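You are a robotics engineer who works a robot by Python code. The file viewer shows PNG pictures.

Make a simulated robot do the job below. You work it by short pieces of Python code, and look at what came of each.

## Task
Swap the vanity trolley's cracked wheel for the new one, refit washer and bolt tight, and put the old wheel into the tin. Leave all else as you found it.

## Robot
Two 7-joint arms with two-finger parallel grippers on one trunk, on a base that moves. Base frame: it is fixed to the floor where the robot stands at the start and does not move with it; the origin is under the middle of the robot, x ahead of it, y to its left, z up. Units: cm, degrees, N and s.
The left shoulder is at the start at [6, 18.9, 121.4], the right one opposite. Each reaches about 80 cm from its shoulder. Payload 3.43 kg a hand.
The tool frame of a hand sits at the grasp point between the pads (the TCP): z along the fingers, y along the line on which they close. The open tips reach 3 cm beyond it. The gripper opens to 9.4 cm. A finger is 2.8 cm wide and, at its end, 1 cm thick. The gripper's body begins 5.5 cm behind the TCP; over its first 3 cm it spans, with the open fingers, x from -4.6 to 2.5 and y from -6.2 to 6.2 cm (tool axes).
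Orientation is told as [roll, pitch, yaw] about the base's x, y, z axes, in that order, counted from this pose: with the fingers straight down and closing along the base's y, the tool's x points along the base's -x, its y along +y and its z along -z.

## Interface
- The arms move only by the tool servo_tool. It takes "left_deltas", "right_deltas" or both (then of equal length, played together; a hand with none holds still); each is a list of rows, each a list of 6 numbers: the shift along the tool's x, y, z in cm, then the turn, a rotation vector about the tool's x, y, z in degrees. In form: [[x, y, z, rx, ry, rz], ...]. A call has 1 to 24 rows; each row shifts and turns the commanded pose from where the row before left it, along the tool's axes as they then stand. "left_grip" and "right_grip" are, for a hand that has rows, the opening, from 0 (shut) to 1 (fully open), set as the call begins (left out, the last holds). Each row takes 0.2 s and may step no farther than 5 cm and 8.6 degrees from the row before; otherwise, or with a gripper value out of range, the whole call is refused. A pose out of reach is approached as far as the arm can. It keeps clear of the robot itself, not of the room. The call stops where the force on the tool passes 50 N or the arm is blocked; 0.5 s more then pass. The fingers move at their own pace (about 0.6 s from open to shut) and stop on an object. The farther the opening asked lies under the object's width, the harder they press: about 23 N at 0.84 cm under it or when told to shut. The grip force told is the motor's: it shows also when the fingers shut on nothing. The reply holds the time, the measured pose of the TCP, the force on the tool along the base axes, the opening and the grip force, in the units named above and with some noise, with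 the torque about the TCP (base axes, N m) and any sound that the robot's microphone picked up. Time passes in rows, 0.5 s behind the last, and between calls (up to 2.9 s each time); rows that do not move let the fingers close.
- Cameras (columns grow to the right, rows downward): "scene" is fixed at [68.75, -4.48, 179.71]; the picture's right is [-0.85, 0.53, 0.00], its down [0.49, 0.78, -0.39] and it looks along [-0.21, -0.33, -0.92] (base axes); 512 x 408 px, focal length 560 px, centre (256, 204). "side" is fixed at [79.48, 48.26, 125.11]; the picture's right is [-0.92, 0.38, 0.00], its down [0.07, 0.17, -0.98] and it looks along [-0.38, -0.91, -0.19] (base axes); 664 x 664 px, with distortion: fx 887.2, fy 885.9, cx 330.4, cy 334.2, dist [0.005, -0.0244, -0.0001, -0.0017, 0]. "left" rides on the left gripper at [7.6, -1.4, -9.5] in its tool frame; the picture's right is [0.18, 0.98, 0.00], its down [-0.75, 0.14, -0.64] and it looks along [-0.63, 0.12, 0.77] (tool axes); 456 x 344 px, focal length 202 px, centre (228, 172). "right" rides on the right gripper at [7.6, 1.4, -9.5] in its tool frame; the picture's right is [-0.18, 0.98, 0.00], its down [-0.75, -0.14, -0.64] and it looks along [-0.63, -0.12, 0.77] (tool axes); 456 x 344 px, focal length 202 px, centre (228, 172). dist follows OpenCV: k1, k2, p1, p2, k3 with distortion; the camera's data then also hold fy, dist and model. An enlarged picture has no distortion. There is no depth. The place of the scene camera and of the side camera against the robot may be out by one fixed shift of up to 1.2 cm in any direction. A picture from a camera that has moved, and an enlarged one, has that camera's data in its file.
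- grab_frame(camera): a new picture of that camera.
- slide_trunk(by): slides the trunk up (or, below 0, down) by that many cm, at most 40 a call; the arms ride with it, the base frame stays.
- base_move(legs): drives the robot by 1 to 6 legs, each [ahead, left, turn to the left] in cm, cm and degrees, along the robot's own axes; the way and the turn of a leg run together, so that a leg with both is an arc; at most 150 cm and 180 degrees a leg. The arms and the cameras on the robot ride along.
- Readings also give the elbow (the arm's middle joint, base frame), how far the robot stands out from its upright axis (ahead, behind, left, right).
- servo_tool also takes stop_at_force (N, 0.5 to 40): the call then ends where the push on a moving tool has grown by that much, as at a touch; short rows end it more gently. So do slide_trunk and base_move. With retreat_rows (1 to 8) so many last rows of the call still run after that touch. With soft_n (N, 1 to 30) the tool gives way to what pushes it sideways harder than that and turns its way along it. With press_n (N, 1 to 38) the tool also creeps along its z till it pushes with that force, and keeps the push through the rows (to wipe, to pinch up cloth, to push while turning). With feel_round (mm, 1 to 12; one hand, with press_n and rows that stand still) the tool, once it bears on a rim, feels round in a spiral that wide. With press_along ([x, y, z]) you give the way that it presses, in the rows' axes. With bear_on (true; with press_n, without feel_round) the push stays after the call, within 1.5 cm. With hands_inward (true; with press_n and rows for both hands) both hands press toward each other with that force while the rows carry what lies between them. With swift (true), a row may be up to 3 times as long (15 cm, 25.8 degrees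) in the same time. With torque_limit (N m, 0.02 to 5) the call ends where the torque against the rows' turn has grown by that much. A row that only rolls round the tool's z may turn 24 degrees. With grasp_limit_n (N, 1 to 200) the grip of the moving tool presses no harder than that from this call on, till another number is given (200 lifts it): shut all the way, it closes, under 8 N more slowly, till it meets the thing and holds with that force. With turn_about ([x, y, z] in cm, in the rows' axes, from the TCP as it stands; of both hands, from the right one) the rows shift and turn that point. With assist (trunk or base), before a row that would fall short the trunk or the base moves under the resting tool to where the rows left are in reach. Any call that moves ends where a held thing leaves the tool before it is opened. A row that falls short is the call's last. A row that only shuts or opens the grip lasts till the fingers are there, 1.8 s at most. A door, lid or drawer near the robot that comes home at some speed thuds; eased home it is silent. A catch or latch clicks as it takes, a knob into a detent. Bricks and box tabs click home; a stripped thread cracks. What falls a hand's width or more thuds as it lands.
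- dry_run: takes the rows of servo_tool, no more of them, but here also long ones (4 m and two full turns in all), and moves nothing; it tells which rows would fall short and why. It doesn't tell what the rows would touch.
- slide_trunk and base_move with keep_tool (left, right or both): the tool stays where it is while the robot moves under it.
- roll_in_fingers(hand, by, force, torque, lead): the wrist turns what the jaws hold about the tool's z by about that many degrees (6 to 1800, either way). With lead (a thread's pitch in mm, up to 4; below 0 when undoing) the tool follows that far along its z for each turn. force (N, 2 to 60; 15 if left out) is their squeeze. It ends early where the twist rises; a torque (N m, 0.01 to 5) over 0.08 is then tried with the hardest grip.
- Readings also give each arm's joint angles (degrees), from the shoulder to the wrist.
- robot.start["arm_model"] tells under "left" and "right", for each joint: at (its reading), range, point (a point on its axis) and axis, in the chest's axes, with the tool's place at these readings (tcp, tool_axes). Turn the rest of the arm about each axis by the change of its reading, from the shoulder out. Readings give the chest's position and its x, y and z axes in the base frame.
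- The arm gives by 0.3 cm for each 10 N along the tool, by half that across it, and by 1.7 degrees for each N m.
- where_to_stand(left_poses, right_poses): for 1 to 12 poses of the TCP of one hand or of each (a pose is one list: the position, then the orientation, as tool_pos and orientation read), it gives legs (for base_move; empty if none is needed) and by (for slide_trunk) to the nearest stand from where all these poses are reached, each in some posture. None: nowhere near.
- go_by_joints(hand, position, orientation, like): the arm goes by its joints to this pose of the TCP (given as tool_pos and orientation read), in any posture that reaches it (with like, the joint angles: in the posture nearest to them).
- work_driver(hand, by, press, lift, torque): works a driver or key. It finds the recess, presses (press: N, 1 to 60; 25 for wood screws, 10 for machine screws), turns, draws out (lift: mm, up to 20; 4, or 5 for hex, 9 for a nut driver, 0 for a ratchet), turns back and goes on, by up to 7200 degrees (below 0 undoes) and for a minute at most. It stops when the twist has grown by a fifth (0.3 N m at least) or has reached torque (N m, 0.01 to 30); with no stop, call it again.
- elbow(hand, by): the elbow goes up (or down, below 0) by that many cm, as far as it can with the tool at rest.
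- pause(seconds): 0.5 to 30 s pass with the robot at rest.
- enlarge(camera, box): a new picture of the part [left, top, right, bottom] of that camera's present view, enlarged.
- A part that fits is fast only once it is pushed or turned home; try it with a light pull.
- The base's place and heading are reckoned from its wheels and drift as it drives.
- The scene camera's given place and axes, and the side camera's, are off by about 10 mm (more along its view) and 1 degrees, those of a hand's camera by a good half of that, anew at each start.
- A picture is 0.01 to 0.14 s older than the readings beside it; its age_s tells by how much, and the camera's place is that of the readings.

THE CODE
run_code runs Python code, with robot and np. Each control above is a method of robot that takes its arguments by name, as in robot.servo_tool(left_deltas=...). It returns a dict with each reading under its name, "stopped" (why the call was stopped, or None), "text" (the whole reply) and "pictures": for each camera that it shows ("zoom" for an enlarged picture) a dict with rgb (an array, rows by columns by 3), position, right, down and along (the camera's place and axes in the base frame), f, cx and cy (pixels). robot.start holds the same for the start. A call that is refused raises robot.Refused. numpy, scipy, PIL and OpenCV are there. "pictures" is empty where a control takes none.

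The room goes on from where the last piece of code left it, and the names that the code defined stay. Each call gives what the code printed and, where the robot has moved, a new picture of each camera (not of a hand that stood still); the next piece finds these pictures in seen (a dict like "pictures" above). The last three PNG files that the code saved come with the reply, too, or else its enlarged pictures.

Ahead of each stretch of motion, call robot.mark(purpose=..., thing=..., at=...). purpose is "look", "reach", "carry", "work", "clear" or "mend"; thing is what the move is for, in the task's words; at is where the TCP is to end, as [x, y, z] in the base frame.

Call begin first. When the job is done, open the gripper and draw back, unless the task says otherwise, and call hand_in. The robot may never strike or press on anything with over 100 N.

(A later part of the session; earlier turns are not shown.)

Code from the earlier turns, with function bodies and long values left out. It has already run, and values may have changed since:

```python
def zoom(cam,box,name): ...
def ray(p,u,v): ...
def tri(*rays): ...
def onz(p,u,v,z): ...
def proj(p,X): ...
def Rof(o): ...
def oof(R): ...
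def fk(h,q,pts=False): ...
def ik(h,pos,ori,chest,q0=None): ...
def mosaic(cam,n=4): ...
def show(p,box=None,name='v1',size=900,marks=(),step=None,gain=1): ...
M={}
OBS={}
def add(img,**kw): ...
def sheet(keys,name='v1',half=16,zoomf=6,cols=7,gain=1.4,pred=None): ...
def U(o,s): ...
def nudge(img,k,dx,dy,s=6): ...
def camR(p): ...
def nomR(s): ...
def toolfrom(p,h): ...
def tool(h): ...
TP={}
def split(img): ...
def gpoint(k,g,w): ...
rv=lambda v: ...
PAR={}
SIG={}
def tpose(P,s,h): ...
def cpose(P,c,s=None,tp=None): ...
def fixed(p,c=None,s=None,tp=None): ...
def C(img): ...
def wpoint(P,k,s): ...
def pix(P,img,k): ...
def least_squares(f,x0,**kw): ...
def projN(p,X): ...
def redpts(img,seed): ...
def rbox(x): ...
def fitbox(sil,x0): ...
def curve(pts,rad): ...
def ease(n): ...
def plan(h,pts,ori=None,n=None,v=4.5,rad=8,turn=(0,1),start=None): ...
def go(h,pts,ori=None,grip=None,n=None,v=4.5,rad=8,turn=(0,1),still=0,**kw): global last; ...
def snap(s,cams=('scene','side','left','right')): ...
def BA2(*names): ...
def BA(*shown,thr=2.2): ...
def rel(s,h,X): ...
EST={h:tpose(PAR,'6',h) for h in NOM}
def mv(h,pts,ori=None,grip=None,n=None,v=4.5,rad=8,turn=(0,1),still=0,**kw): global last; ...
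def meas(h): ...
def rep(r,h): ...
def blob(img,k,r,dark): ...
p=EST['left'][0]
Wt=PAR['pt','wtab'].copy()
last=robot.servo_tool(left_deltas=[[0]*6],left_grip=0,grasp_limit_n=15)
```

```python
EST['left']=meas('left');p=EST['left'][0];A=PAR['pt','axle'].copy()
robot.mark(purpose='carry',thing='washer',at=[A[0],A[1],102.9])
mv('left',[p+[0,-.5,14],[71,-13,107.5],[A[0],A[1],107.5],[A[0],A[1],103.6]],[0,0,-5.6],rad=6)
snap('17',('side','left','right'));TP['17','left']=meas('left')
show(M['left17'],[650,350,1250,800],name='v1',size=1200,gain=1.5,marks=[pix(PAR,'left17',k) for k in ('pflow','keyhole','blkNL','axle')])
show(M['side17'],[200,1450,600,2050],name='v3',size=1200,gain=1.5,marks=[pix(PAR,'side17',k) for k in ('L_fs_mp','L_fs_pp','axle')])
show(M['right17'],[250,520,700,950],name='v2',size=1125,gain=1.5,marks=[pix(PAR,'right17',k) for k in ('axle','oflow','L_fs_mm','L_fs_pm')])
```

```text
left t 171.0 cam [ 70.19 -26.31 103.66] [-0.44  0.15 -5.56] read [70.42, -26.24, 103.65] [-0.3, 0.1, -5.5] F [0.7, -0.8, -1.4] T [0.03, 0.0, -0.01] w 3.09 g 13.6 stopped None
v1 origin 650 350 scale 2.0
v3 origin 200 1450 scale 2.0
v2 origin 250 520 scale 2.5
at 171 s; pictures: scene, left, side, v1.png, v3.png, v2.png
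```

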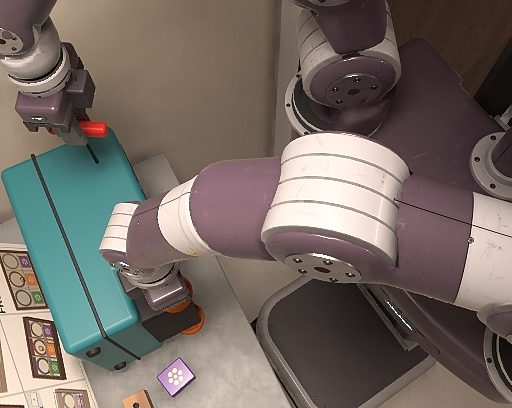

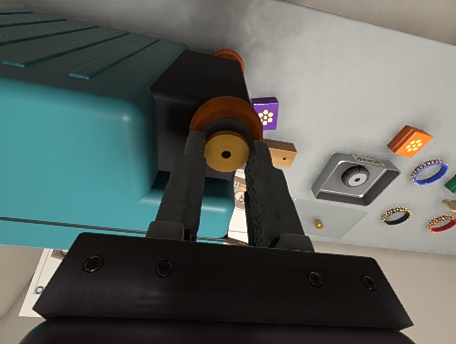

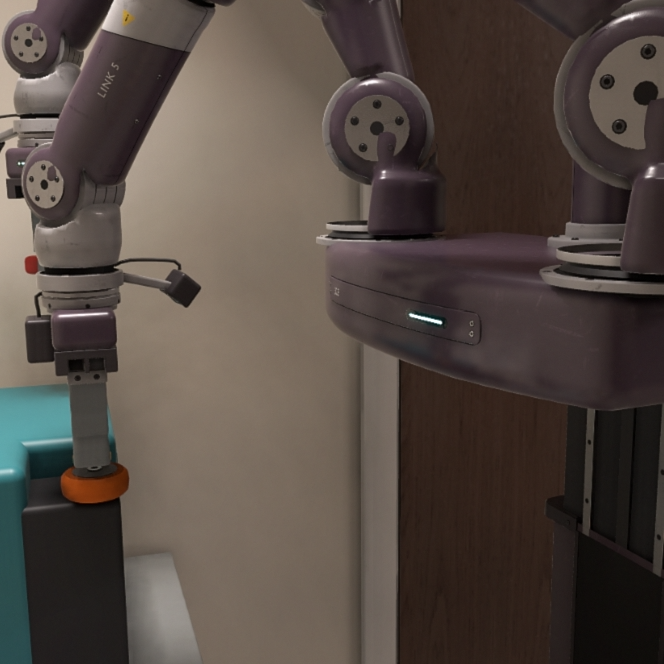

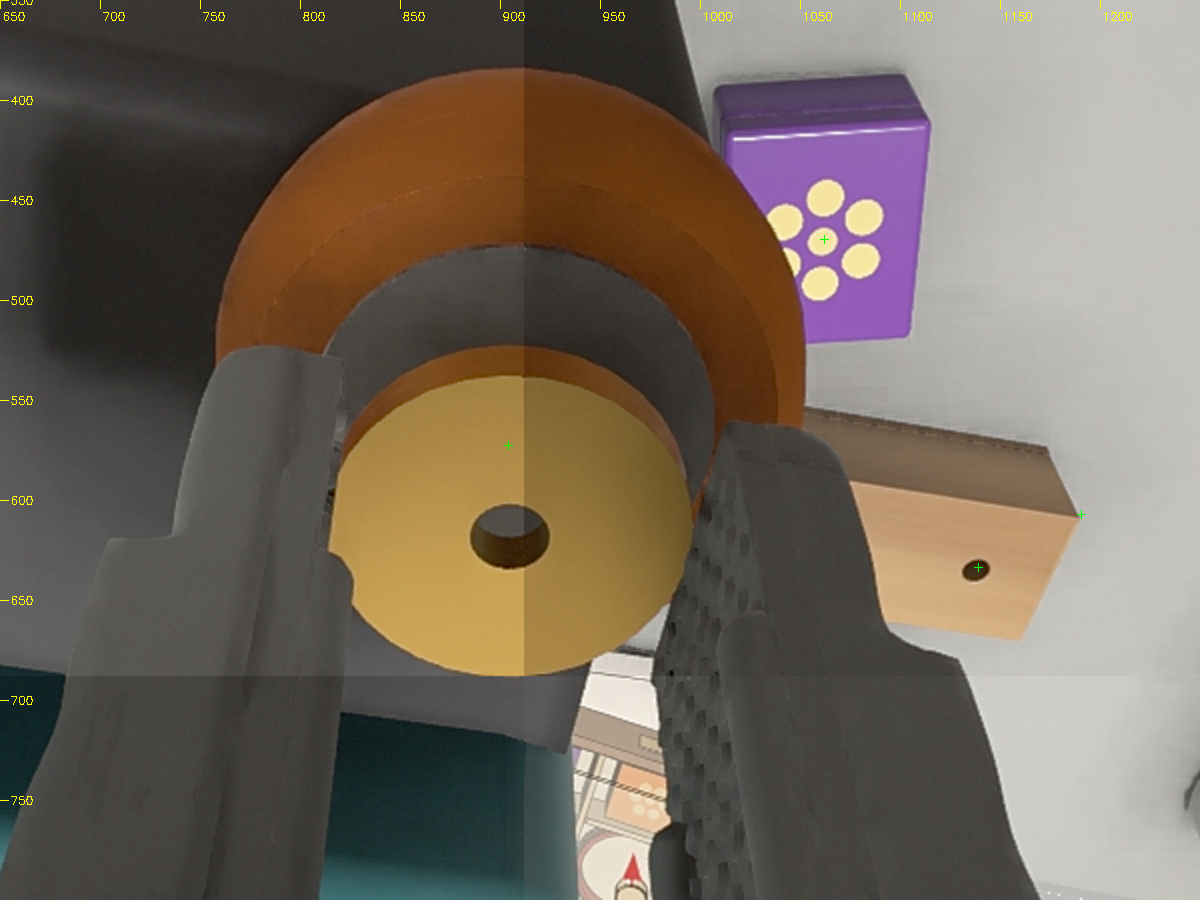

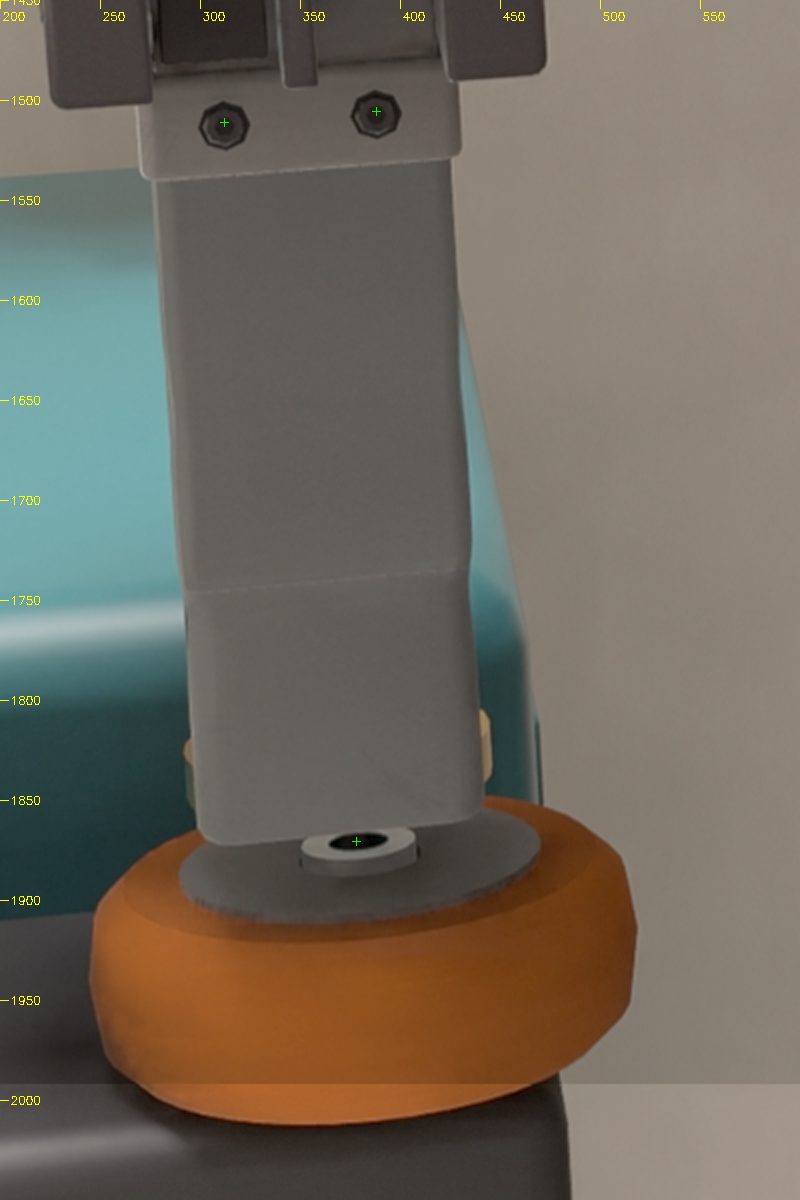

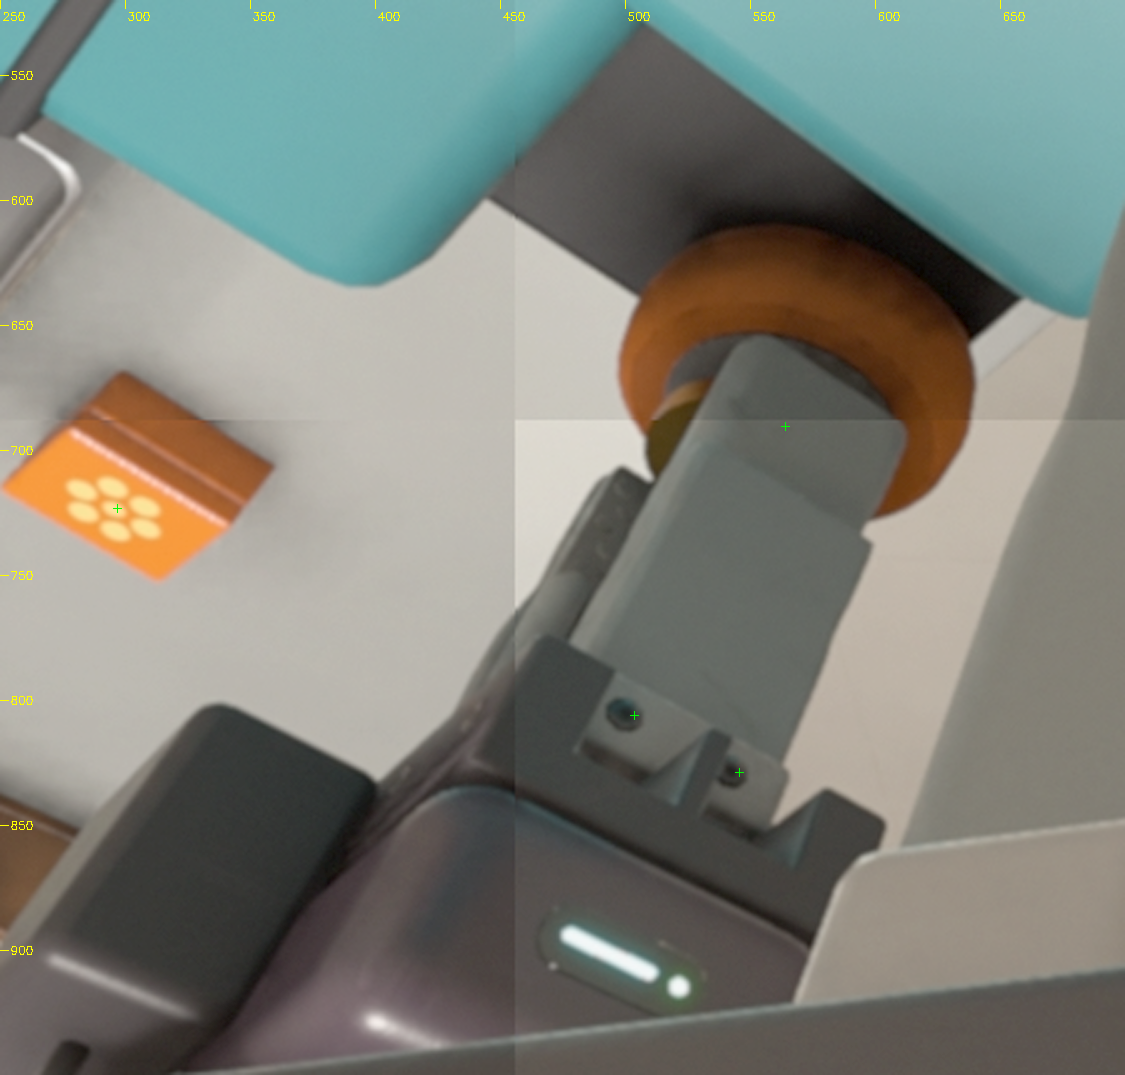

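```python
t=U((200,1450),2);add('side17',L_fs_mp=t(224.5,126),L_fs_pp=t(376,115),axle=t(358,841.5),l_wash=t(337,736))
t=U((650,350),2);add('left17',l_wash=t(510,536.7),pflow=t(822.5,241.5),keyhole=t(976,570.5),blkNL=t(1079,517),blkFL=t(1021,640),hc=t(567,753))
add('left12',hc=U((650,300),1.5)(430,639));add('left10',hc=U((650,300),1.5)(421,598));add('scene0',hc=U((0,900),1.5)(850,603))
t=U((250,520),2.5);add('right17',L_fs_mm=t(624,713),oflow=t(114,509.5),pdot=OBS['right15','pdot'],gflow=OBS['right15','gflow'])
for i in ('left17','left12','left10','scene0'): SIG[i,'hc']=1.5
sheet([k for k in OBS if k[0][-2:]=='17' or k[1]=='hc'],'v1',half=24,zoomf=4)
BA('axle','l_wash','hc')
EST['left']=tpose(PAR,'17','left');A=PAR['pt','axle'].copy();rel('17','left',A)
print('washer-axle',wpoint(PAR,'l_wash','17')-A)
```

```text
cost 53.5 n 229
axle [ 70.12 -26.32  99.67]
l_wash [ 0.04 -0.    2.72]
hc [ 76.46 -24.97  96.9 ]
  res right1 R_pad_mp [-0.94 -3.89]
  res right0 tcorner [-4.42  0.51]
  res right6 bolt2 [0.34 2.64]
true tool [ 70.32 -26.23 103.63] [-0.38  0.2  -5.49] target-tool (base) [-0.2  -0.09 -3.95] (tool) [ 0.18 -0.08  3.95]
washer-axle [0.16 0.07 1.24]
at 171 s; pictures: v1.png
```

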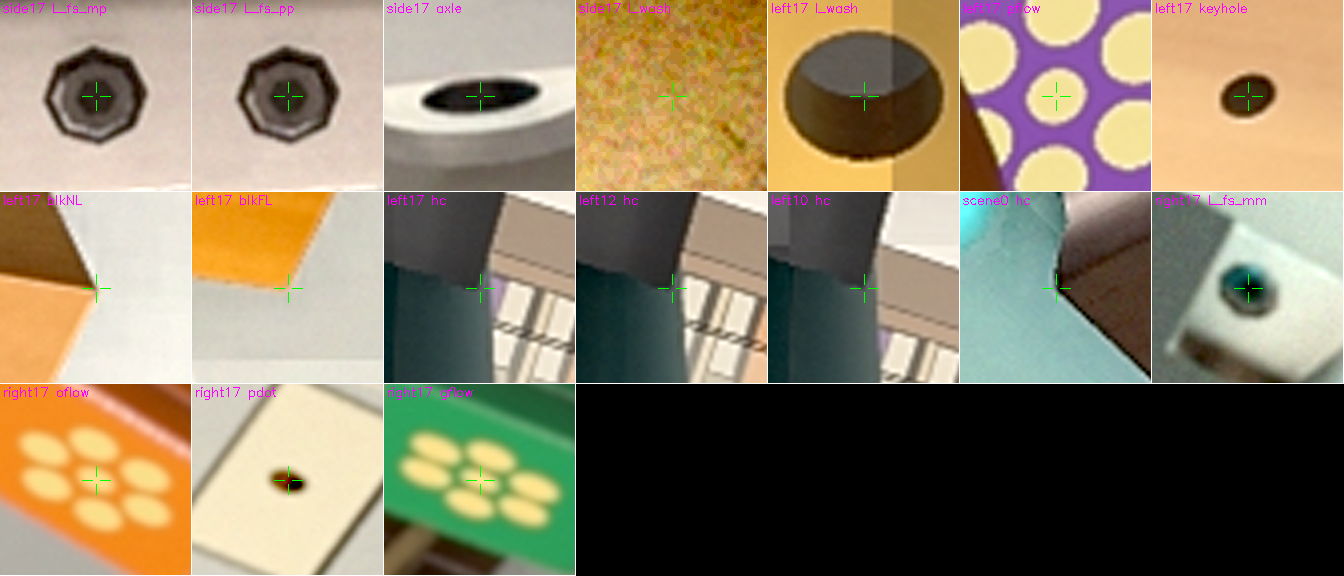

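```python
p=EST['left'][0];q=p[:2]+[-.16,-.07]
mv('left',[[*q,103.3],[*q,102.88]],v=.25,rad=.1,stop_at_force=2.5)
snap('18',('side','left','right'));TP['18','left']=meas('left')
show(M['left18'],[650,350,1250,800],name='v1',size=1200,gain=1.5,marks=[pix(PAR,'left18',k) for k in ('pflow','keyhole','blkNL','hc')])
show(M['side18'],[200,1450,600,2050],name='v3',size=1200,gain=1.5,marks=[pix(PAR,'side18',k) for k in ('L_fs_mp','L_fs_pp')])
z=zoom('left',[206,139,246,169],'z1');show(z,name='z1',gain=2)
```

```text
left t 173.1 cam [ 70.09 -26.45 102.85] [-0.33  0.18 -5.35] read [70.08, -26.46, 102.9] [-0.3, 0.2, -5.5] F [0.5, 0.5, 1.5] T [0.0, 0.0, 0.01] w 3.09 g 12.9 stopped stopped in row 6 (left hand): the force on the tool changed by as much as was asked; the commanded pose now lies on the row's line, as far along as the tool got
    {'stopped in row 6 (left hand)': "the force on the tool changed by as much as was asked; the commanded pose now lies on the row's line, as far along as the tool got"}
v1 origin 650 350 scale 2.0
v3 origin 200 1450 scale 2.0
z1 origin 0 0 scale 1.9737
at 173 s; pictures: scene, left, side, v1.png, v3.png, z1.png
```

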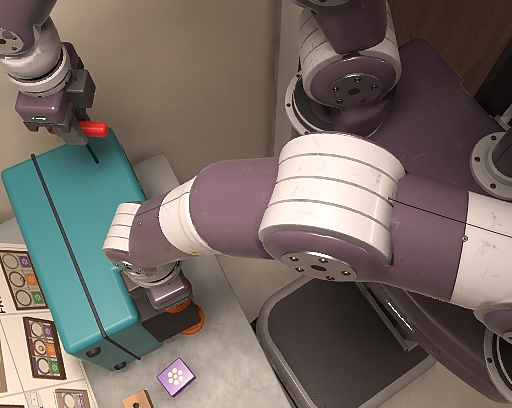

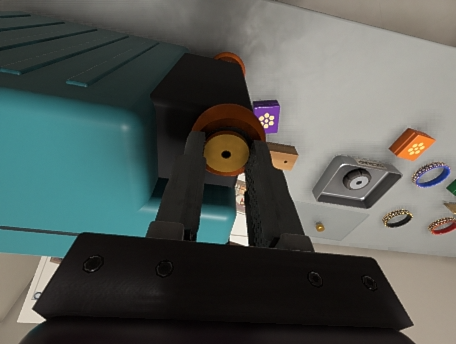

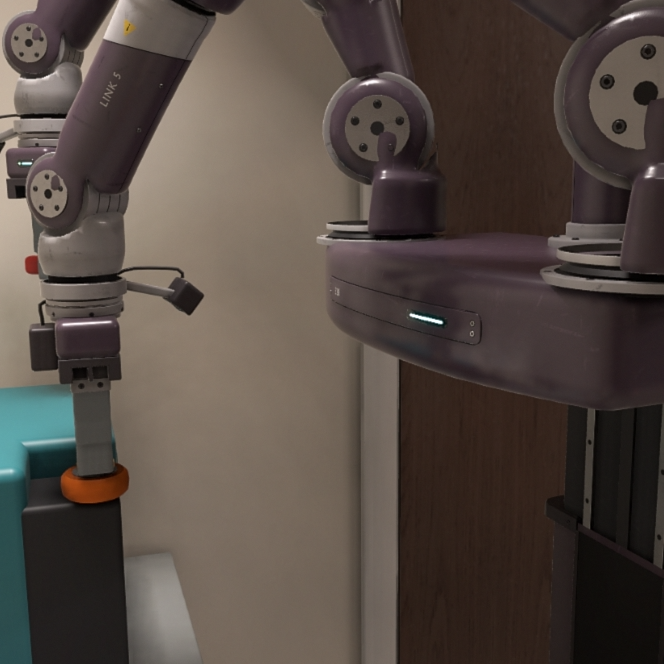

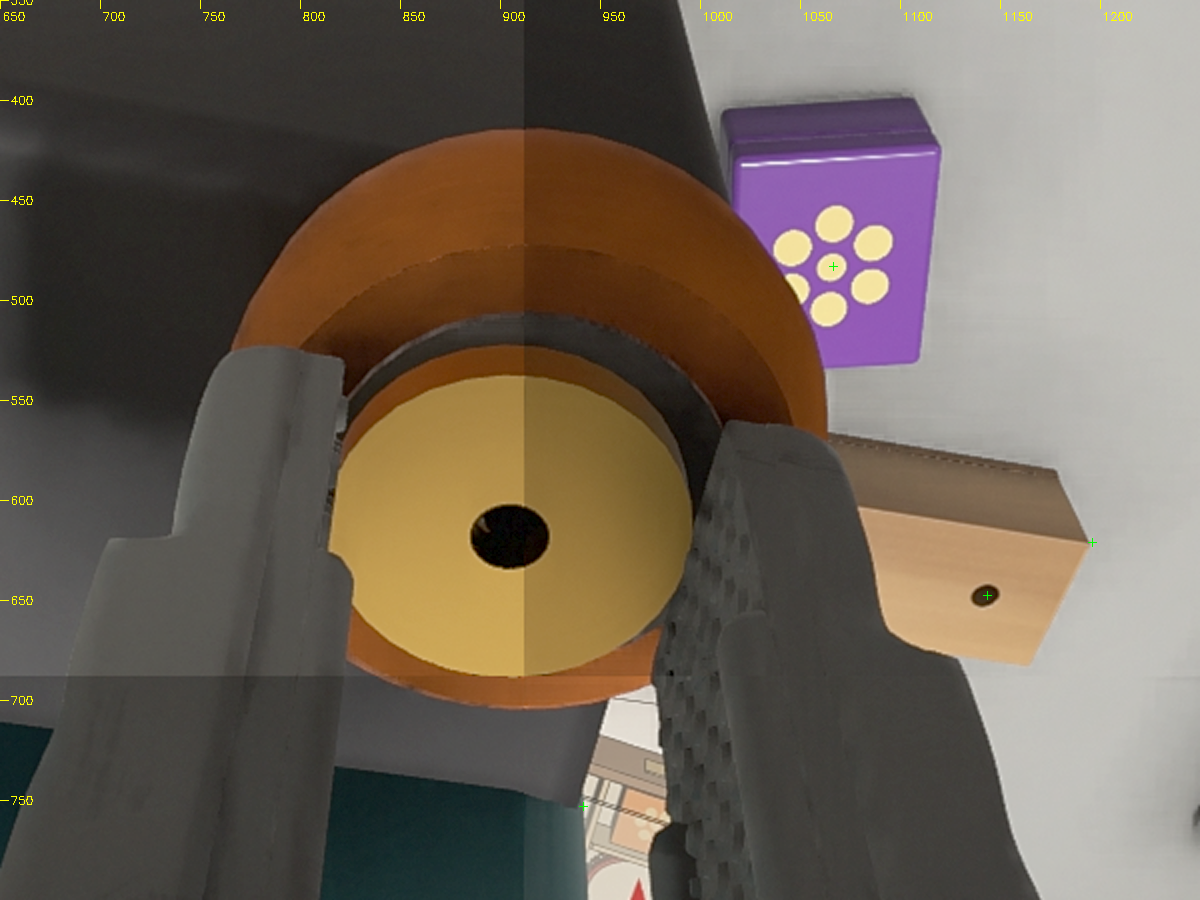

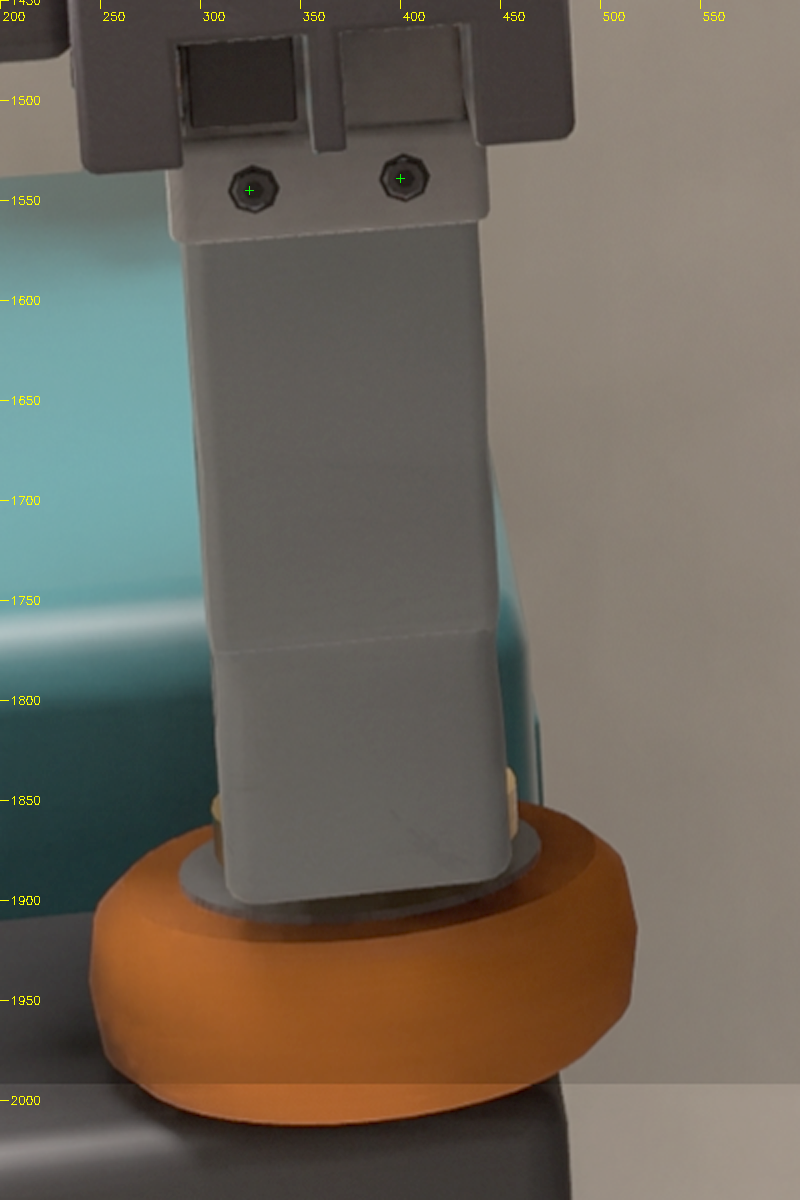

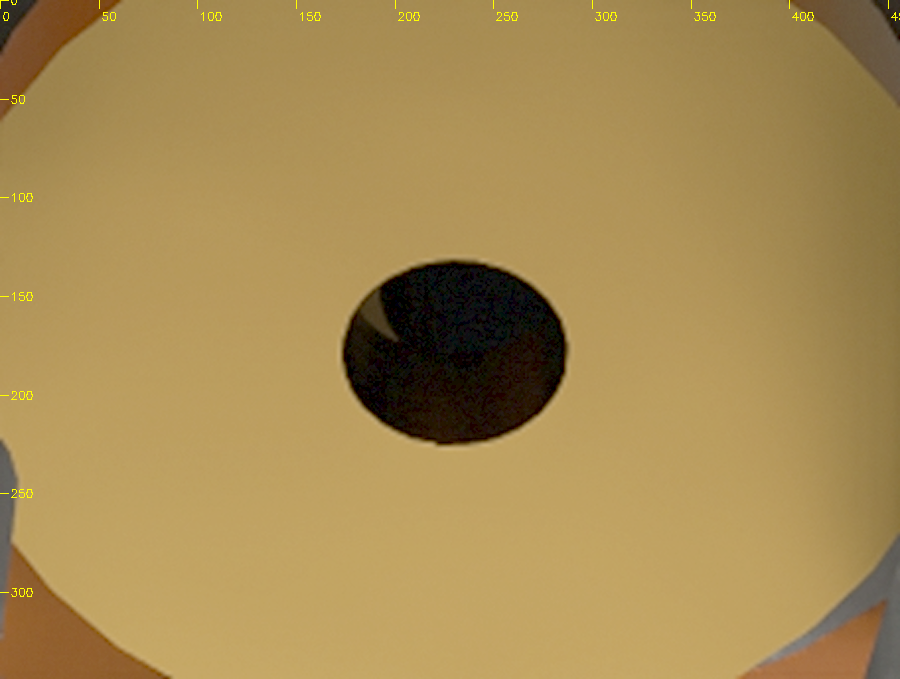

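```python
p=EST['left'][0]
mv('left',[p+[.08,.07,0]],n=1)
z=zoom('left',[206,139,246,169],'z1');show(z,name='z1',gain=2.2)
z=zoom('side',[55,435,135,515],'z2')
```

```text
left t 173.6 cam [ 70.12 -26.27 102.96] [-0.51  0.28 -5.38] read [70.22, -26.29, 102.96] [-0.3, 0.2, -5.6] F [-1.4, 0.3, 0.2] T [0.02, 0.02, 0.05] w 3.09 g 13.2 stopped None
z1 origin 0 0 scale 1.9737
at 174 s; pictures: scene, side, z1.png, z2.png
```

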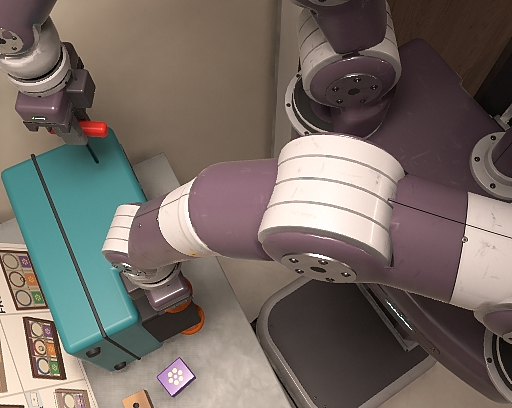

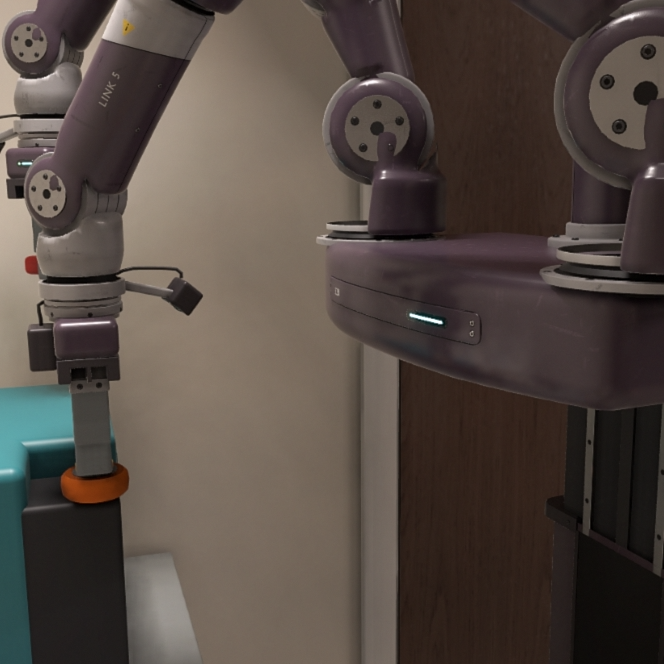

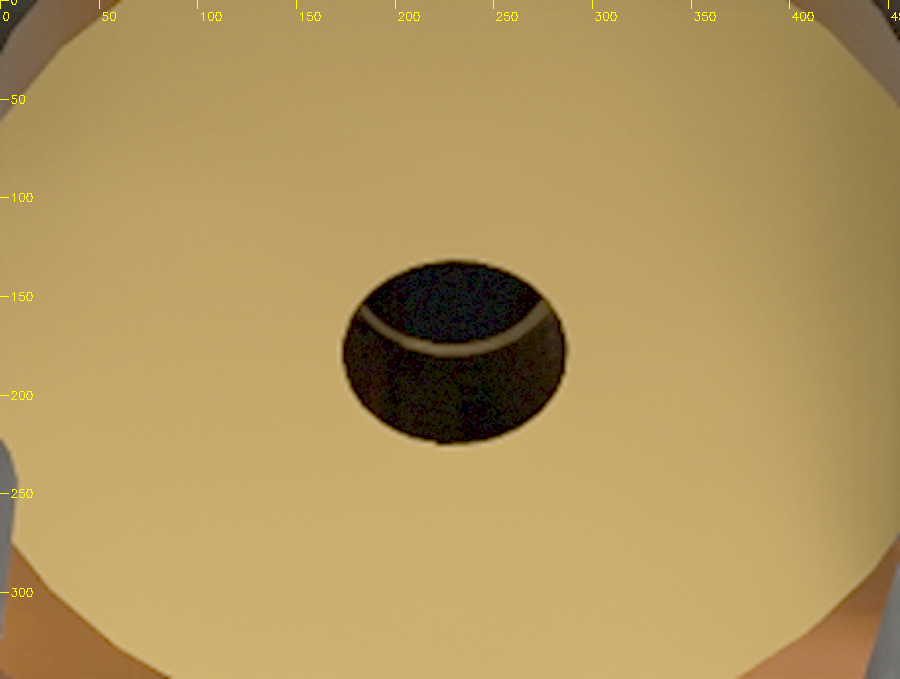

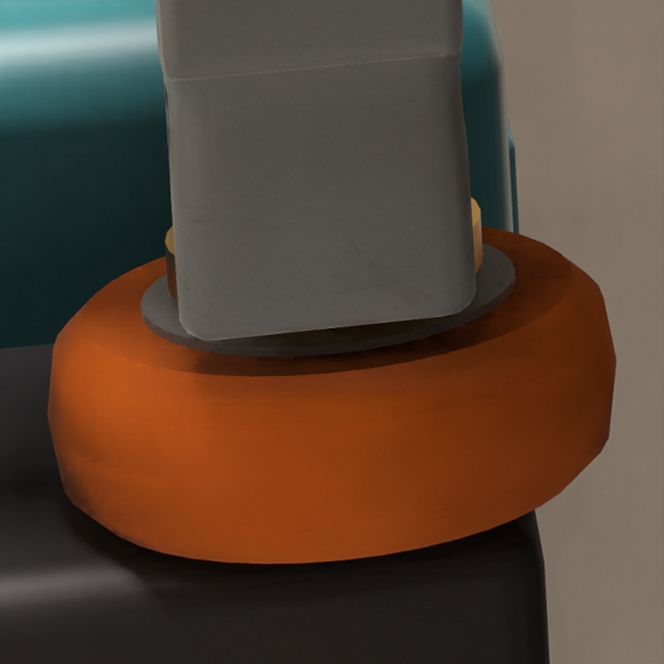

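```python
robot.mark(purpose='clear',thing='washer',at=[70.15,-26.3,107])
last=robot.servo_tool(left_deltas=[[0]*6],left_grip=0.46);rep(last,'left')
z=zoom('left',[206,139,246,169],'z1');show(z,name='z1',gain=2.2,size=600)
EST['left']=meas('left');p=EST['left'][0];H=PAR['pt','hole'].copy()
robot.mark(purpose='reach',thing='bolt',at=[H[0],H[1],82.3])
mv('left',[p+[0,0,5.5],[82,-16.5,107],[H[0],H[1]+.8,94],[H[0],H[1],84.3]],[0,0,-5.6],rad=6)
snap('19',('left','scene','side'));TP['19','left']=meas('left')
show(M['left19'],[750,0,1350,750],name='v1',size=1125,gain=1.5,marks=[pix(PAR,'left19',k) for k in ('keyhole','blkNL','blkNR','blkFL','pflow')]+[proj(C('left19'),H+[0,0,.6])])
z=zoom('side',[55,435,135,515],'z2')
```

```text
left t 174.2 cam [ 70.16 -26.3  102.97] [-0.44  0.33 -5.36] read [70.25, -26.33, 102.96] [-0.3, 0.3, -5.4] F [-0.7, -0.1, -0.2] T [0.05, 0.04, -0.01] w 4.3 g 0.0 stopped None
    {'left_mean force': [0.21, -0.25, 0.0], 'right_mean force': [-0.04, 0.11, -0.53]}
z1 origin 0 0 scale 1.3158
left t 176.8 cam [ 85.3  -18.01  84.21] [ 0.03  0.01 -5.53] read [85.36, -18.05, 84.26] [0.1, 0.0, -5.6] F [-0.3, 0.1, 0.0] T [-0.01, 0.0, -0.01] w 4.3 g 0.1 stopped None
v1 origin 750 0 scale 1.5
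at 177 s; pictures: scene, left, side, z1.png, v1.png, z2.png
```

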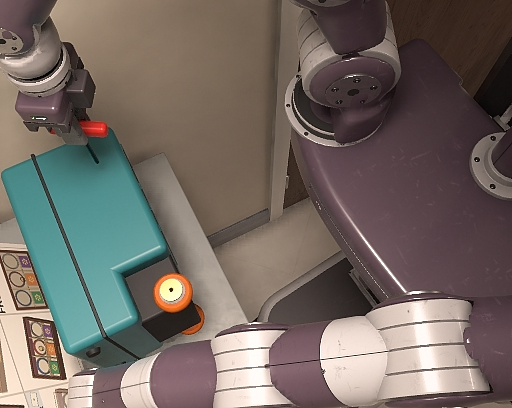

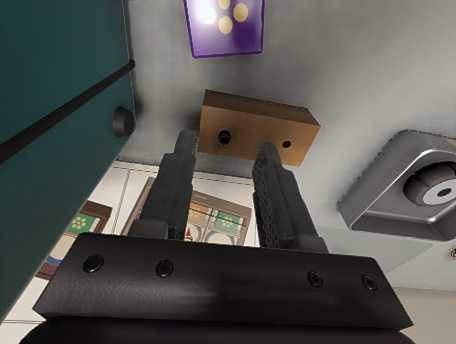

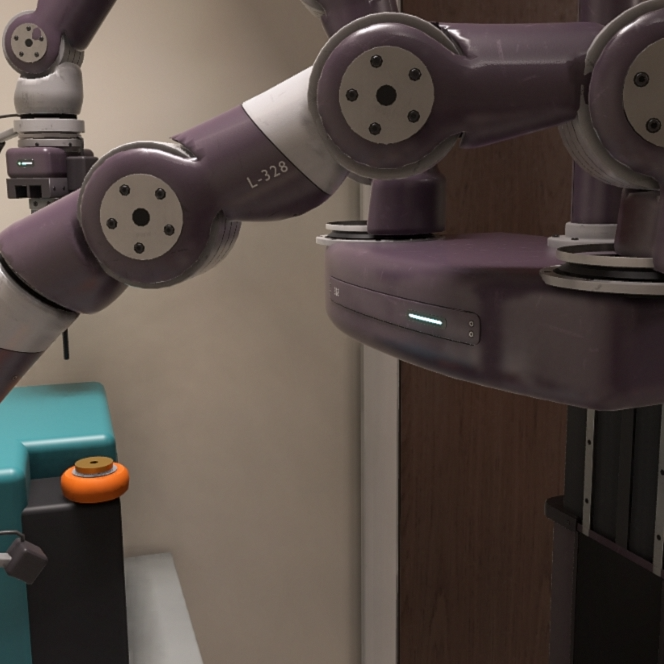

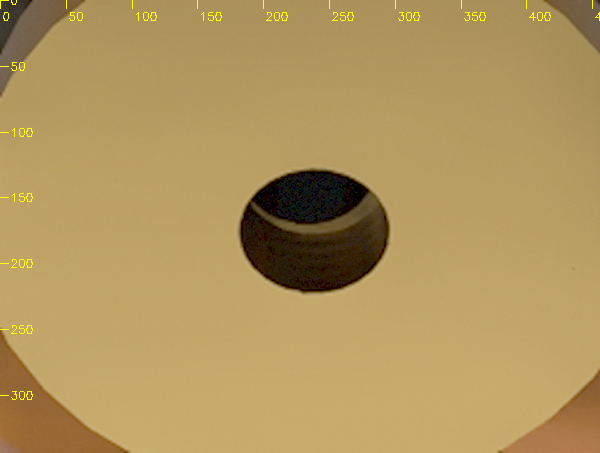

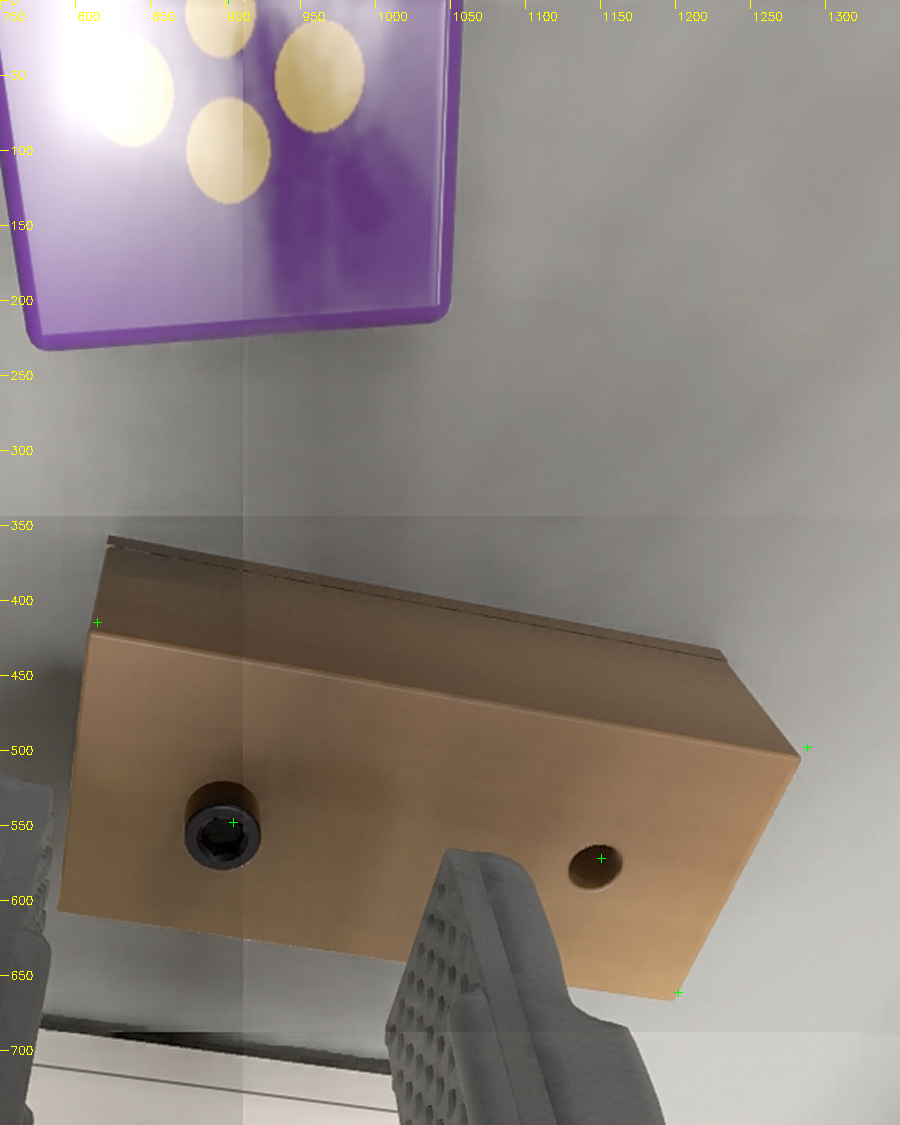

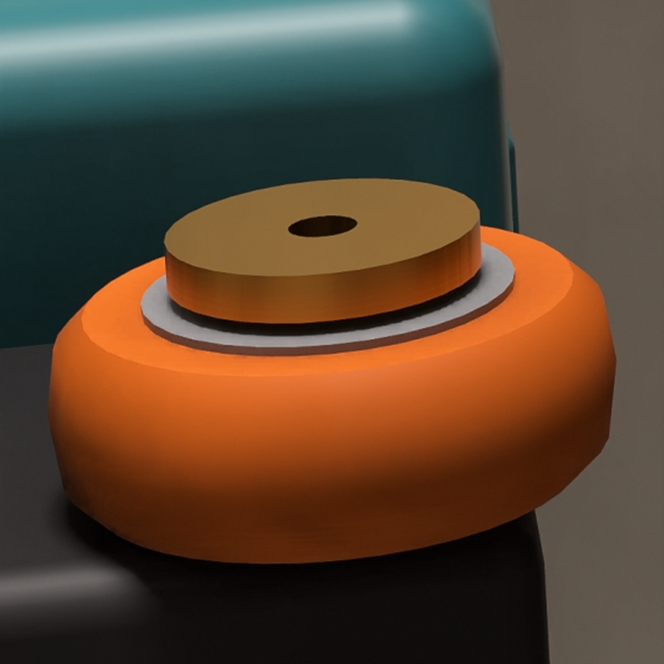

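```python
t=U((750,0),1.5)
add('left19',keyhole=t(595.5,867),blkNR=t(90,631),blkNL=t(802,758),blkFL=t(674,1001),blkFR=t(58,910))
BA('hole','keyhole')
EST['left']=tpose(PAR,'19','left');H=PAR['pt','hole'].copy()
HB=onz(C('left19'),*t(223,837),H[2]+.6);print(HB);rel('19','left',HB)
mv('left',[[HB[0],HB[1],83.3],[HB[0],HB[1],H[2]+3.0]],[0,0,-5.6],v=.5,rad=.3,grip=.22,stop_at_force=2.5)
snap('20',('left',));TP['20','left']=meas('left')
p,R=TP['20','left']
show(M['left20'],[750,380,1350,780],name='v1',size=1200,gain=1.5,marks=[pix(PAR,'left20',k) for k in ('keyhole','blkNL','blkNR','blkFL')]+[proj(C('left20'),p+R@[0,0,2.45])])
```

```text
cost 54.9 n 234
hole [ 84.84 -18.04  79.3 ]
keyhole [ 85.32 -13.07  79.37]
  res right1 R_pad_mp [-0.91 -3.92]
  res right0 tcorner [-4.38  0.55]
  res right6 bolt2 [0.34 2.63]
[ 84.93 -18.08  79.9 ]
true tool [ 85.26 -17.96  84.14] [ 0.04  0.01 -5.52] target-tool (base) [-0.33 -0.13 -4.24] (tool) [ 0.32 -0.16  4.24]
left t 178.4 cam [ 84.59 -18.16  82.6 ] [-0.03 -0.08 -5.49] read [84.58, -18.25, 82.63] [0.0, -0.1, -5.5] F [-0.2, 0.8, 0.5] T [-0.02, 0.01, -0.01] w 2.06 g 0.0 stopped None
v1 origin 750 380 scale 2.0
at 178 s; pictures: scene, left, side, v1.png
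```

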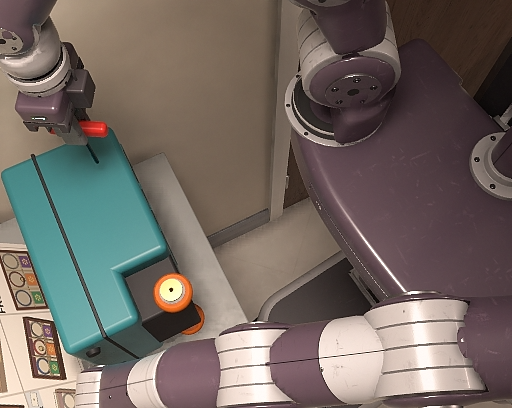

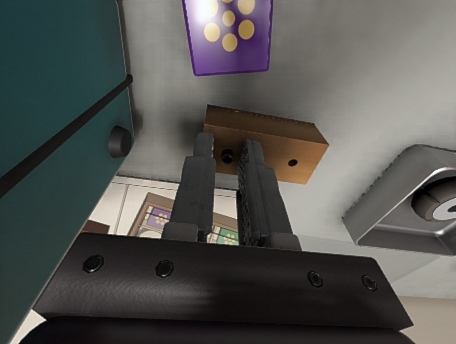

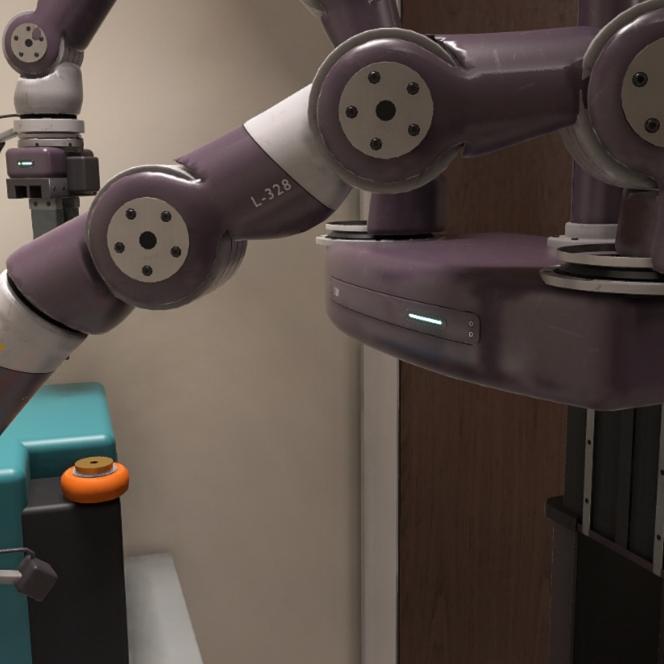

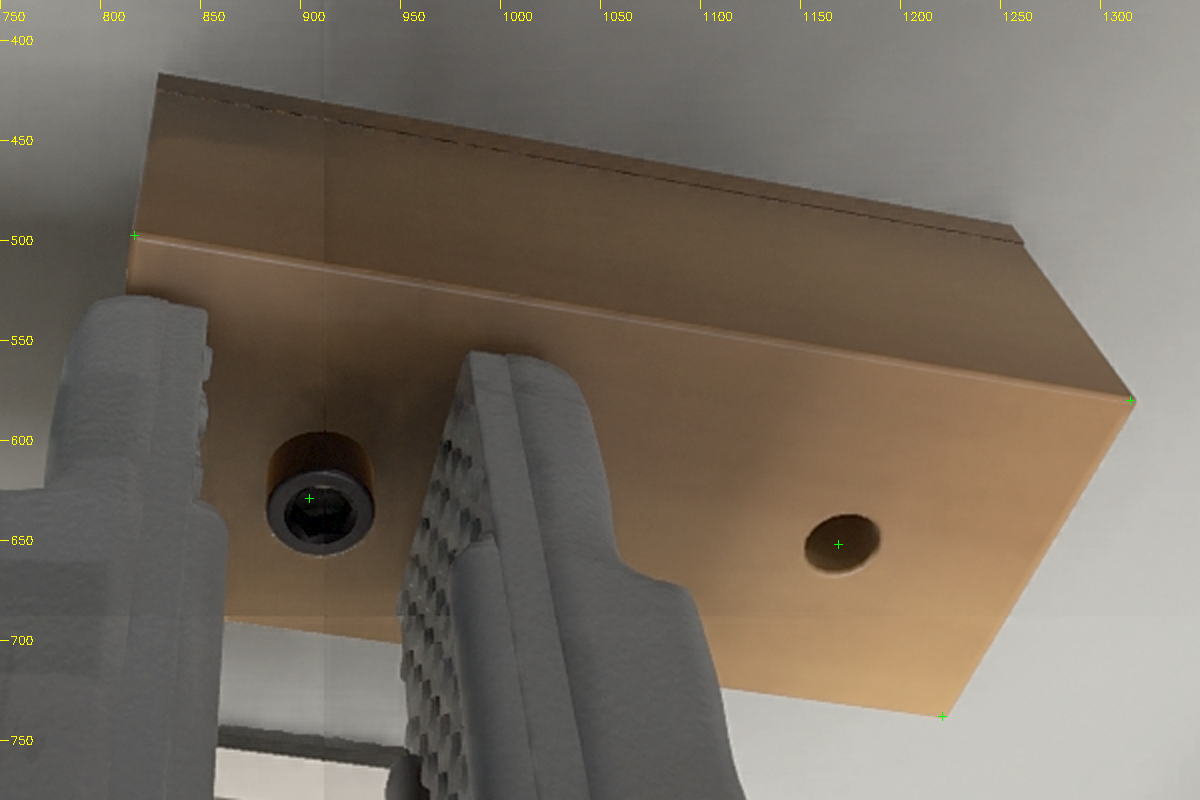

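```python
t=U((750,380),2)
add('left20',keyhole=t(842.5,544),blkNR=t(135,233),blkNL=t(1137,401),blkFL=t(946,717),pbolt=t(321,514))
add('left19',pbolt=U((750,0),1.5)(223,837));add('left12',pbolt=U((650,300),1.5)(588,490))
BA('hole','pbolt')
EST['left']=tpose(PAR,'20','left');HB=PAR['pt','pbolt'].copy();d=rel('20','left',HB)
p=EST['left'][0]
mv('left',[p+[.8*d[0],.8*d[1],82.36-p[2]]],n=2)
z=zoom('left',[190,115,270,175],'z1');z['cam']='left';p,R=meas('left')
show(z,name='z1',gain=1.5,marks=[proj(fixed(z,tp=(p,R)),p+R@[0,0,k]) for k in (2.45,3.05)])
```

```text
cost 55.9 n 241
hole [ 84.84 -18.04  79.3 ]
pbolt [ 84.87 -18.09  80.  ]
  res right1 R_pad_mp [-0.9 -3.9]
  res right0 tcorner [-4.37  0.59]
  res right6 bolt2 [0.34 2.63]
true tool [ 84.63 -18.21  82.56] [-0.02 -0.1  -5.48] target-tool (base) [ 0.24  0.12 -2.56] (tool) [-0.23  0.14  2.56]
left t 179.1 cam [ 84.9  -17.89  82.36] [ 0.02 -0.09 -5.52] read [84.96, -18.04, 82.35] [0.0, -0.1, -5.6] F [0.0, 0.2, -0.1] T [-0.01, 0.03, 0.0] w 2.06 g 0.1 stopped None
z1 origin 0 0 scale 1.9737
at 179 s; pictures: scene, side, z1.png
```

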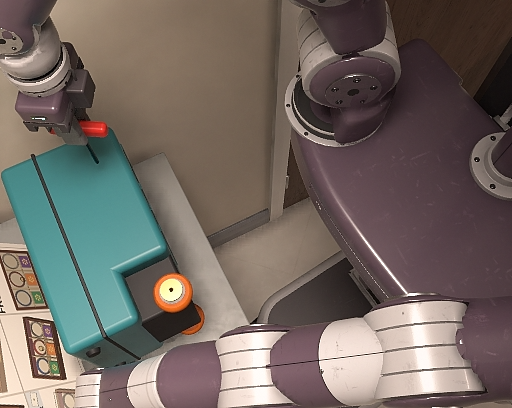

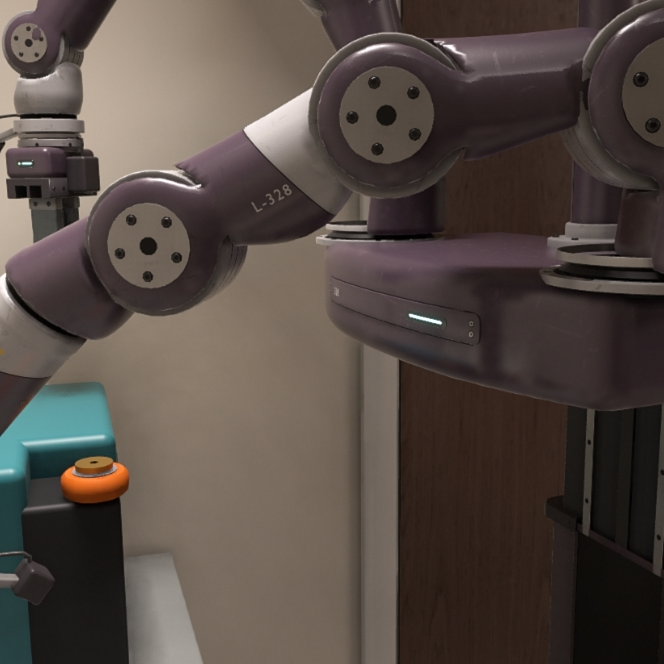

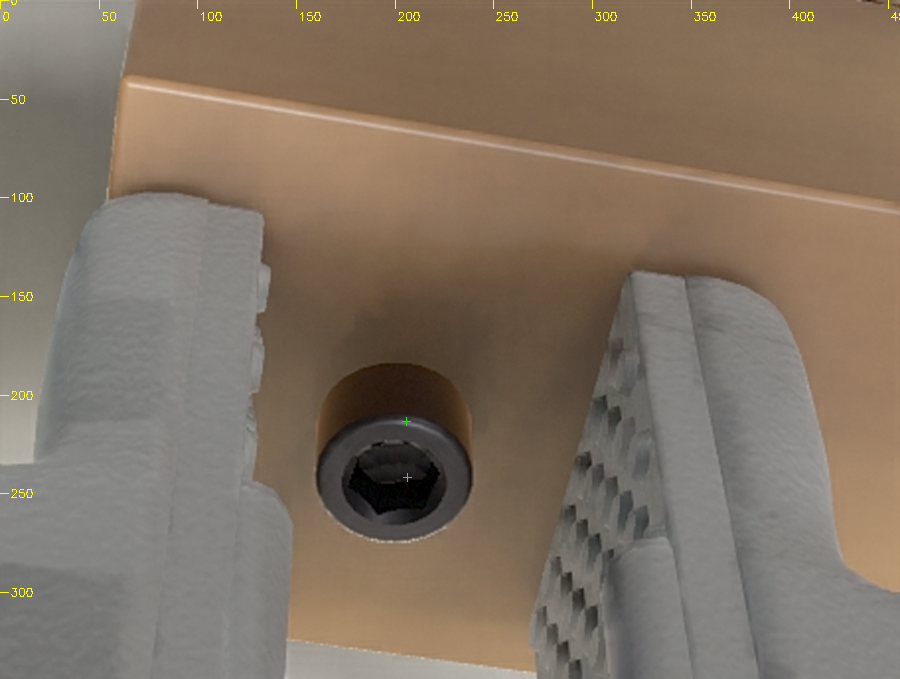

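```python
last=robot.servo_tool(left_deltas=[[0,-.05,0,0,0,0]]+[[0]*6]*3,left_grip=0,grasp_limit_n=16);rep(last,'left')
z=zoom('left',[190,115,270,175],'z1')
assert .7<last['left_gripper_width']<1.05
EST['left']=meas('left');p=EST['left'][0];A=PAR['pt','axle'].copy()
robot.mark(purpose='carry',thing='bolt',at=[A[0],A[1],103.7])
mv('left',[p+[0,0,2.2]],v=1)
mv('left',[[p[0],p[1]+.8,95],[80,-17.5,109.5],[A[0],A[1],109.5],[A[0],A[1],105.3]],[0,0,-5.6],rad=7)
snap('21',('side','left'));TP['21','left']=meas('left')
show(M['left21'],[750,400,1250,800],name='v1',size=1250,gain=1.6,marks=[pix(PAR,'left21',k) for k in ('pflow','keyhole','blkNL','hc')])
show(M['side21'],[200,1400,600,2000],name='v3',size=1200,gain=1.5,marks=[pix(PAR,'side21',k) for k in ('L_fs_mp','L_fs_pp')])
```

```text
left t 180.5 cam [ 84.67 -18.11  82.38] [ 0.11 -0.1  -5.46] read [84.82, -18.1, 82.44] [0.1, -0.1, -5.5] F [-0.2, -0.4, 0.5] T [0.02, 0.01, -0.01] w 0.91 g 13.5 stopped None
    {'left_mean force': [0.16, 0.06, 0.25], 'right_mean force': [-0.18, 0.15, -0.42]}
left t 181.7 cam [ 84.59 -18.02  84.6 ] [ 0.14 -0.12 -5.47] read [84.64, -17.99, 84.64] [0.1, -0.1, -5.5] F [0.4, -0.2, -0.2] T [0.01, 0.01, -0.01] w 0.91 g 13.9 stopped None
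left t 184.5 cam [ 69.92 -26.07 105.15] [-0.02 -0.17 -5.93] read [69.97, -26.03, 105.17] [0.0, -0.2, -6.0] F [0.0, 0.7, 0.8] T [-0.04, 0.05, 0.01] w 0.91 g 14.2 stopped None
v1 origin 750 400 scale 2.5
v3 origin 200 1400 scale 2.0
at 184 s; pictures: scene, left, side, z1.png, v1.png, v3.png
```

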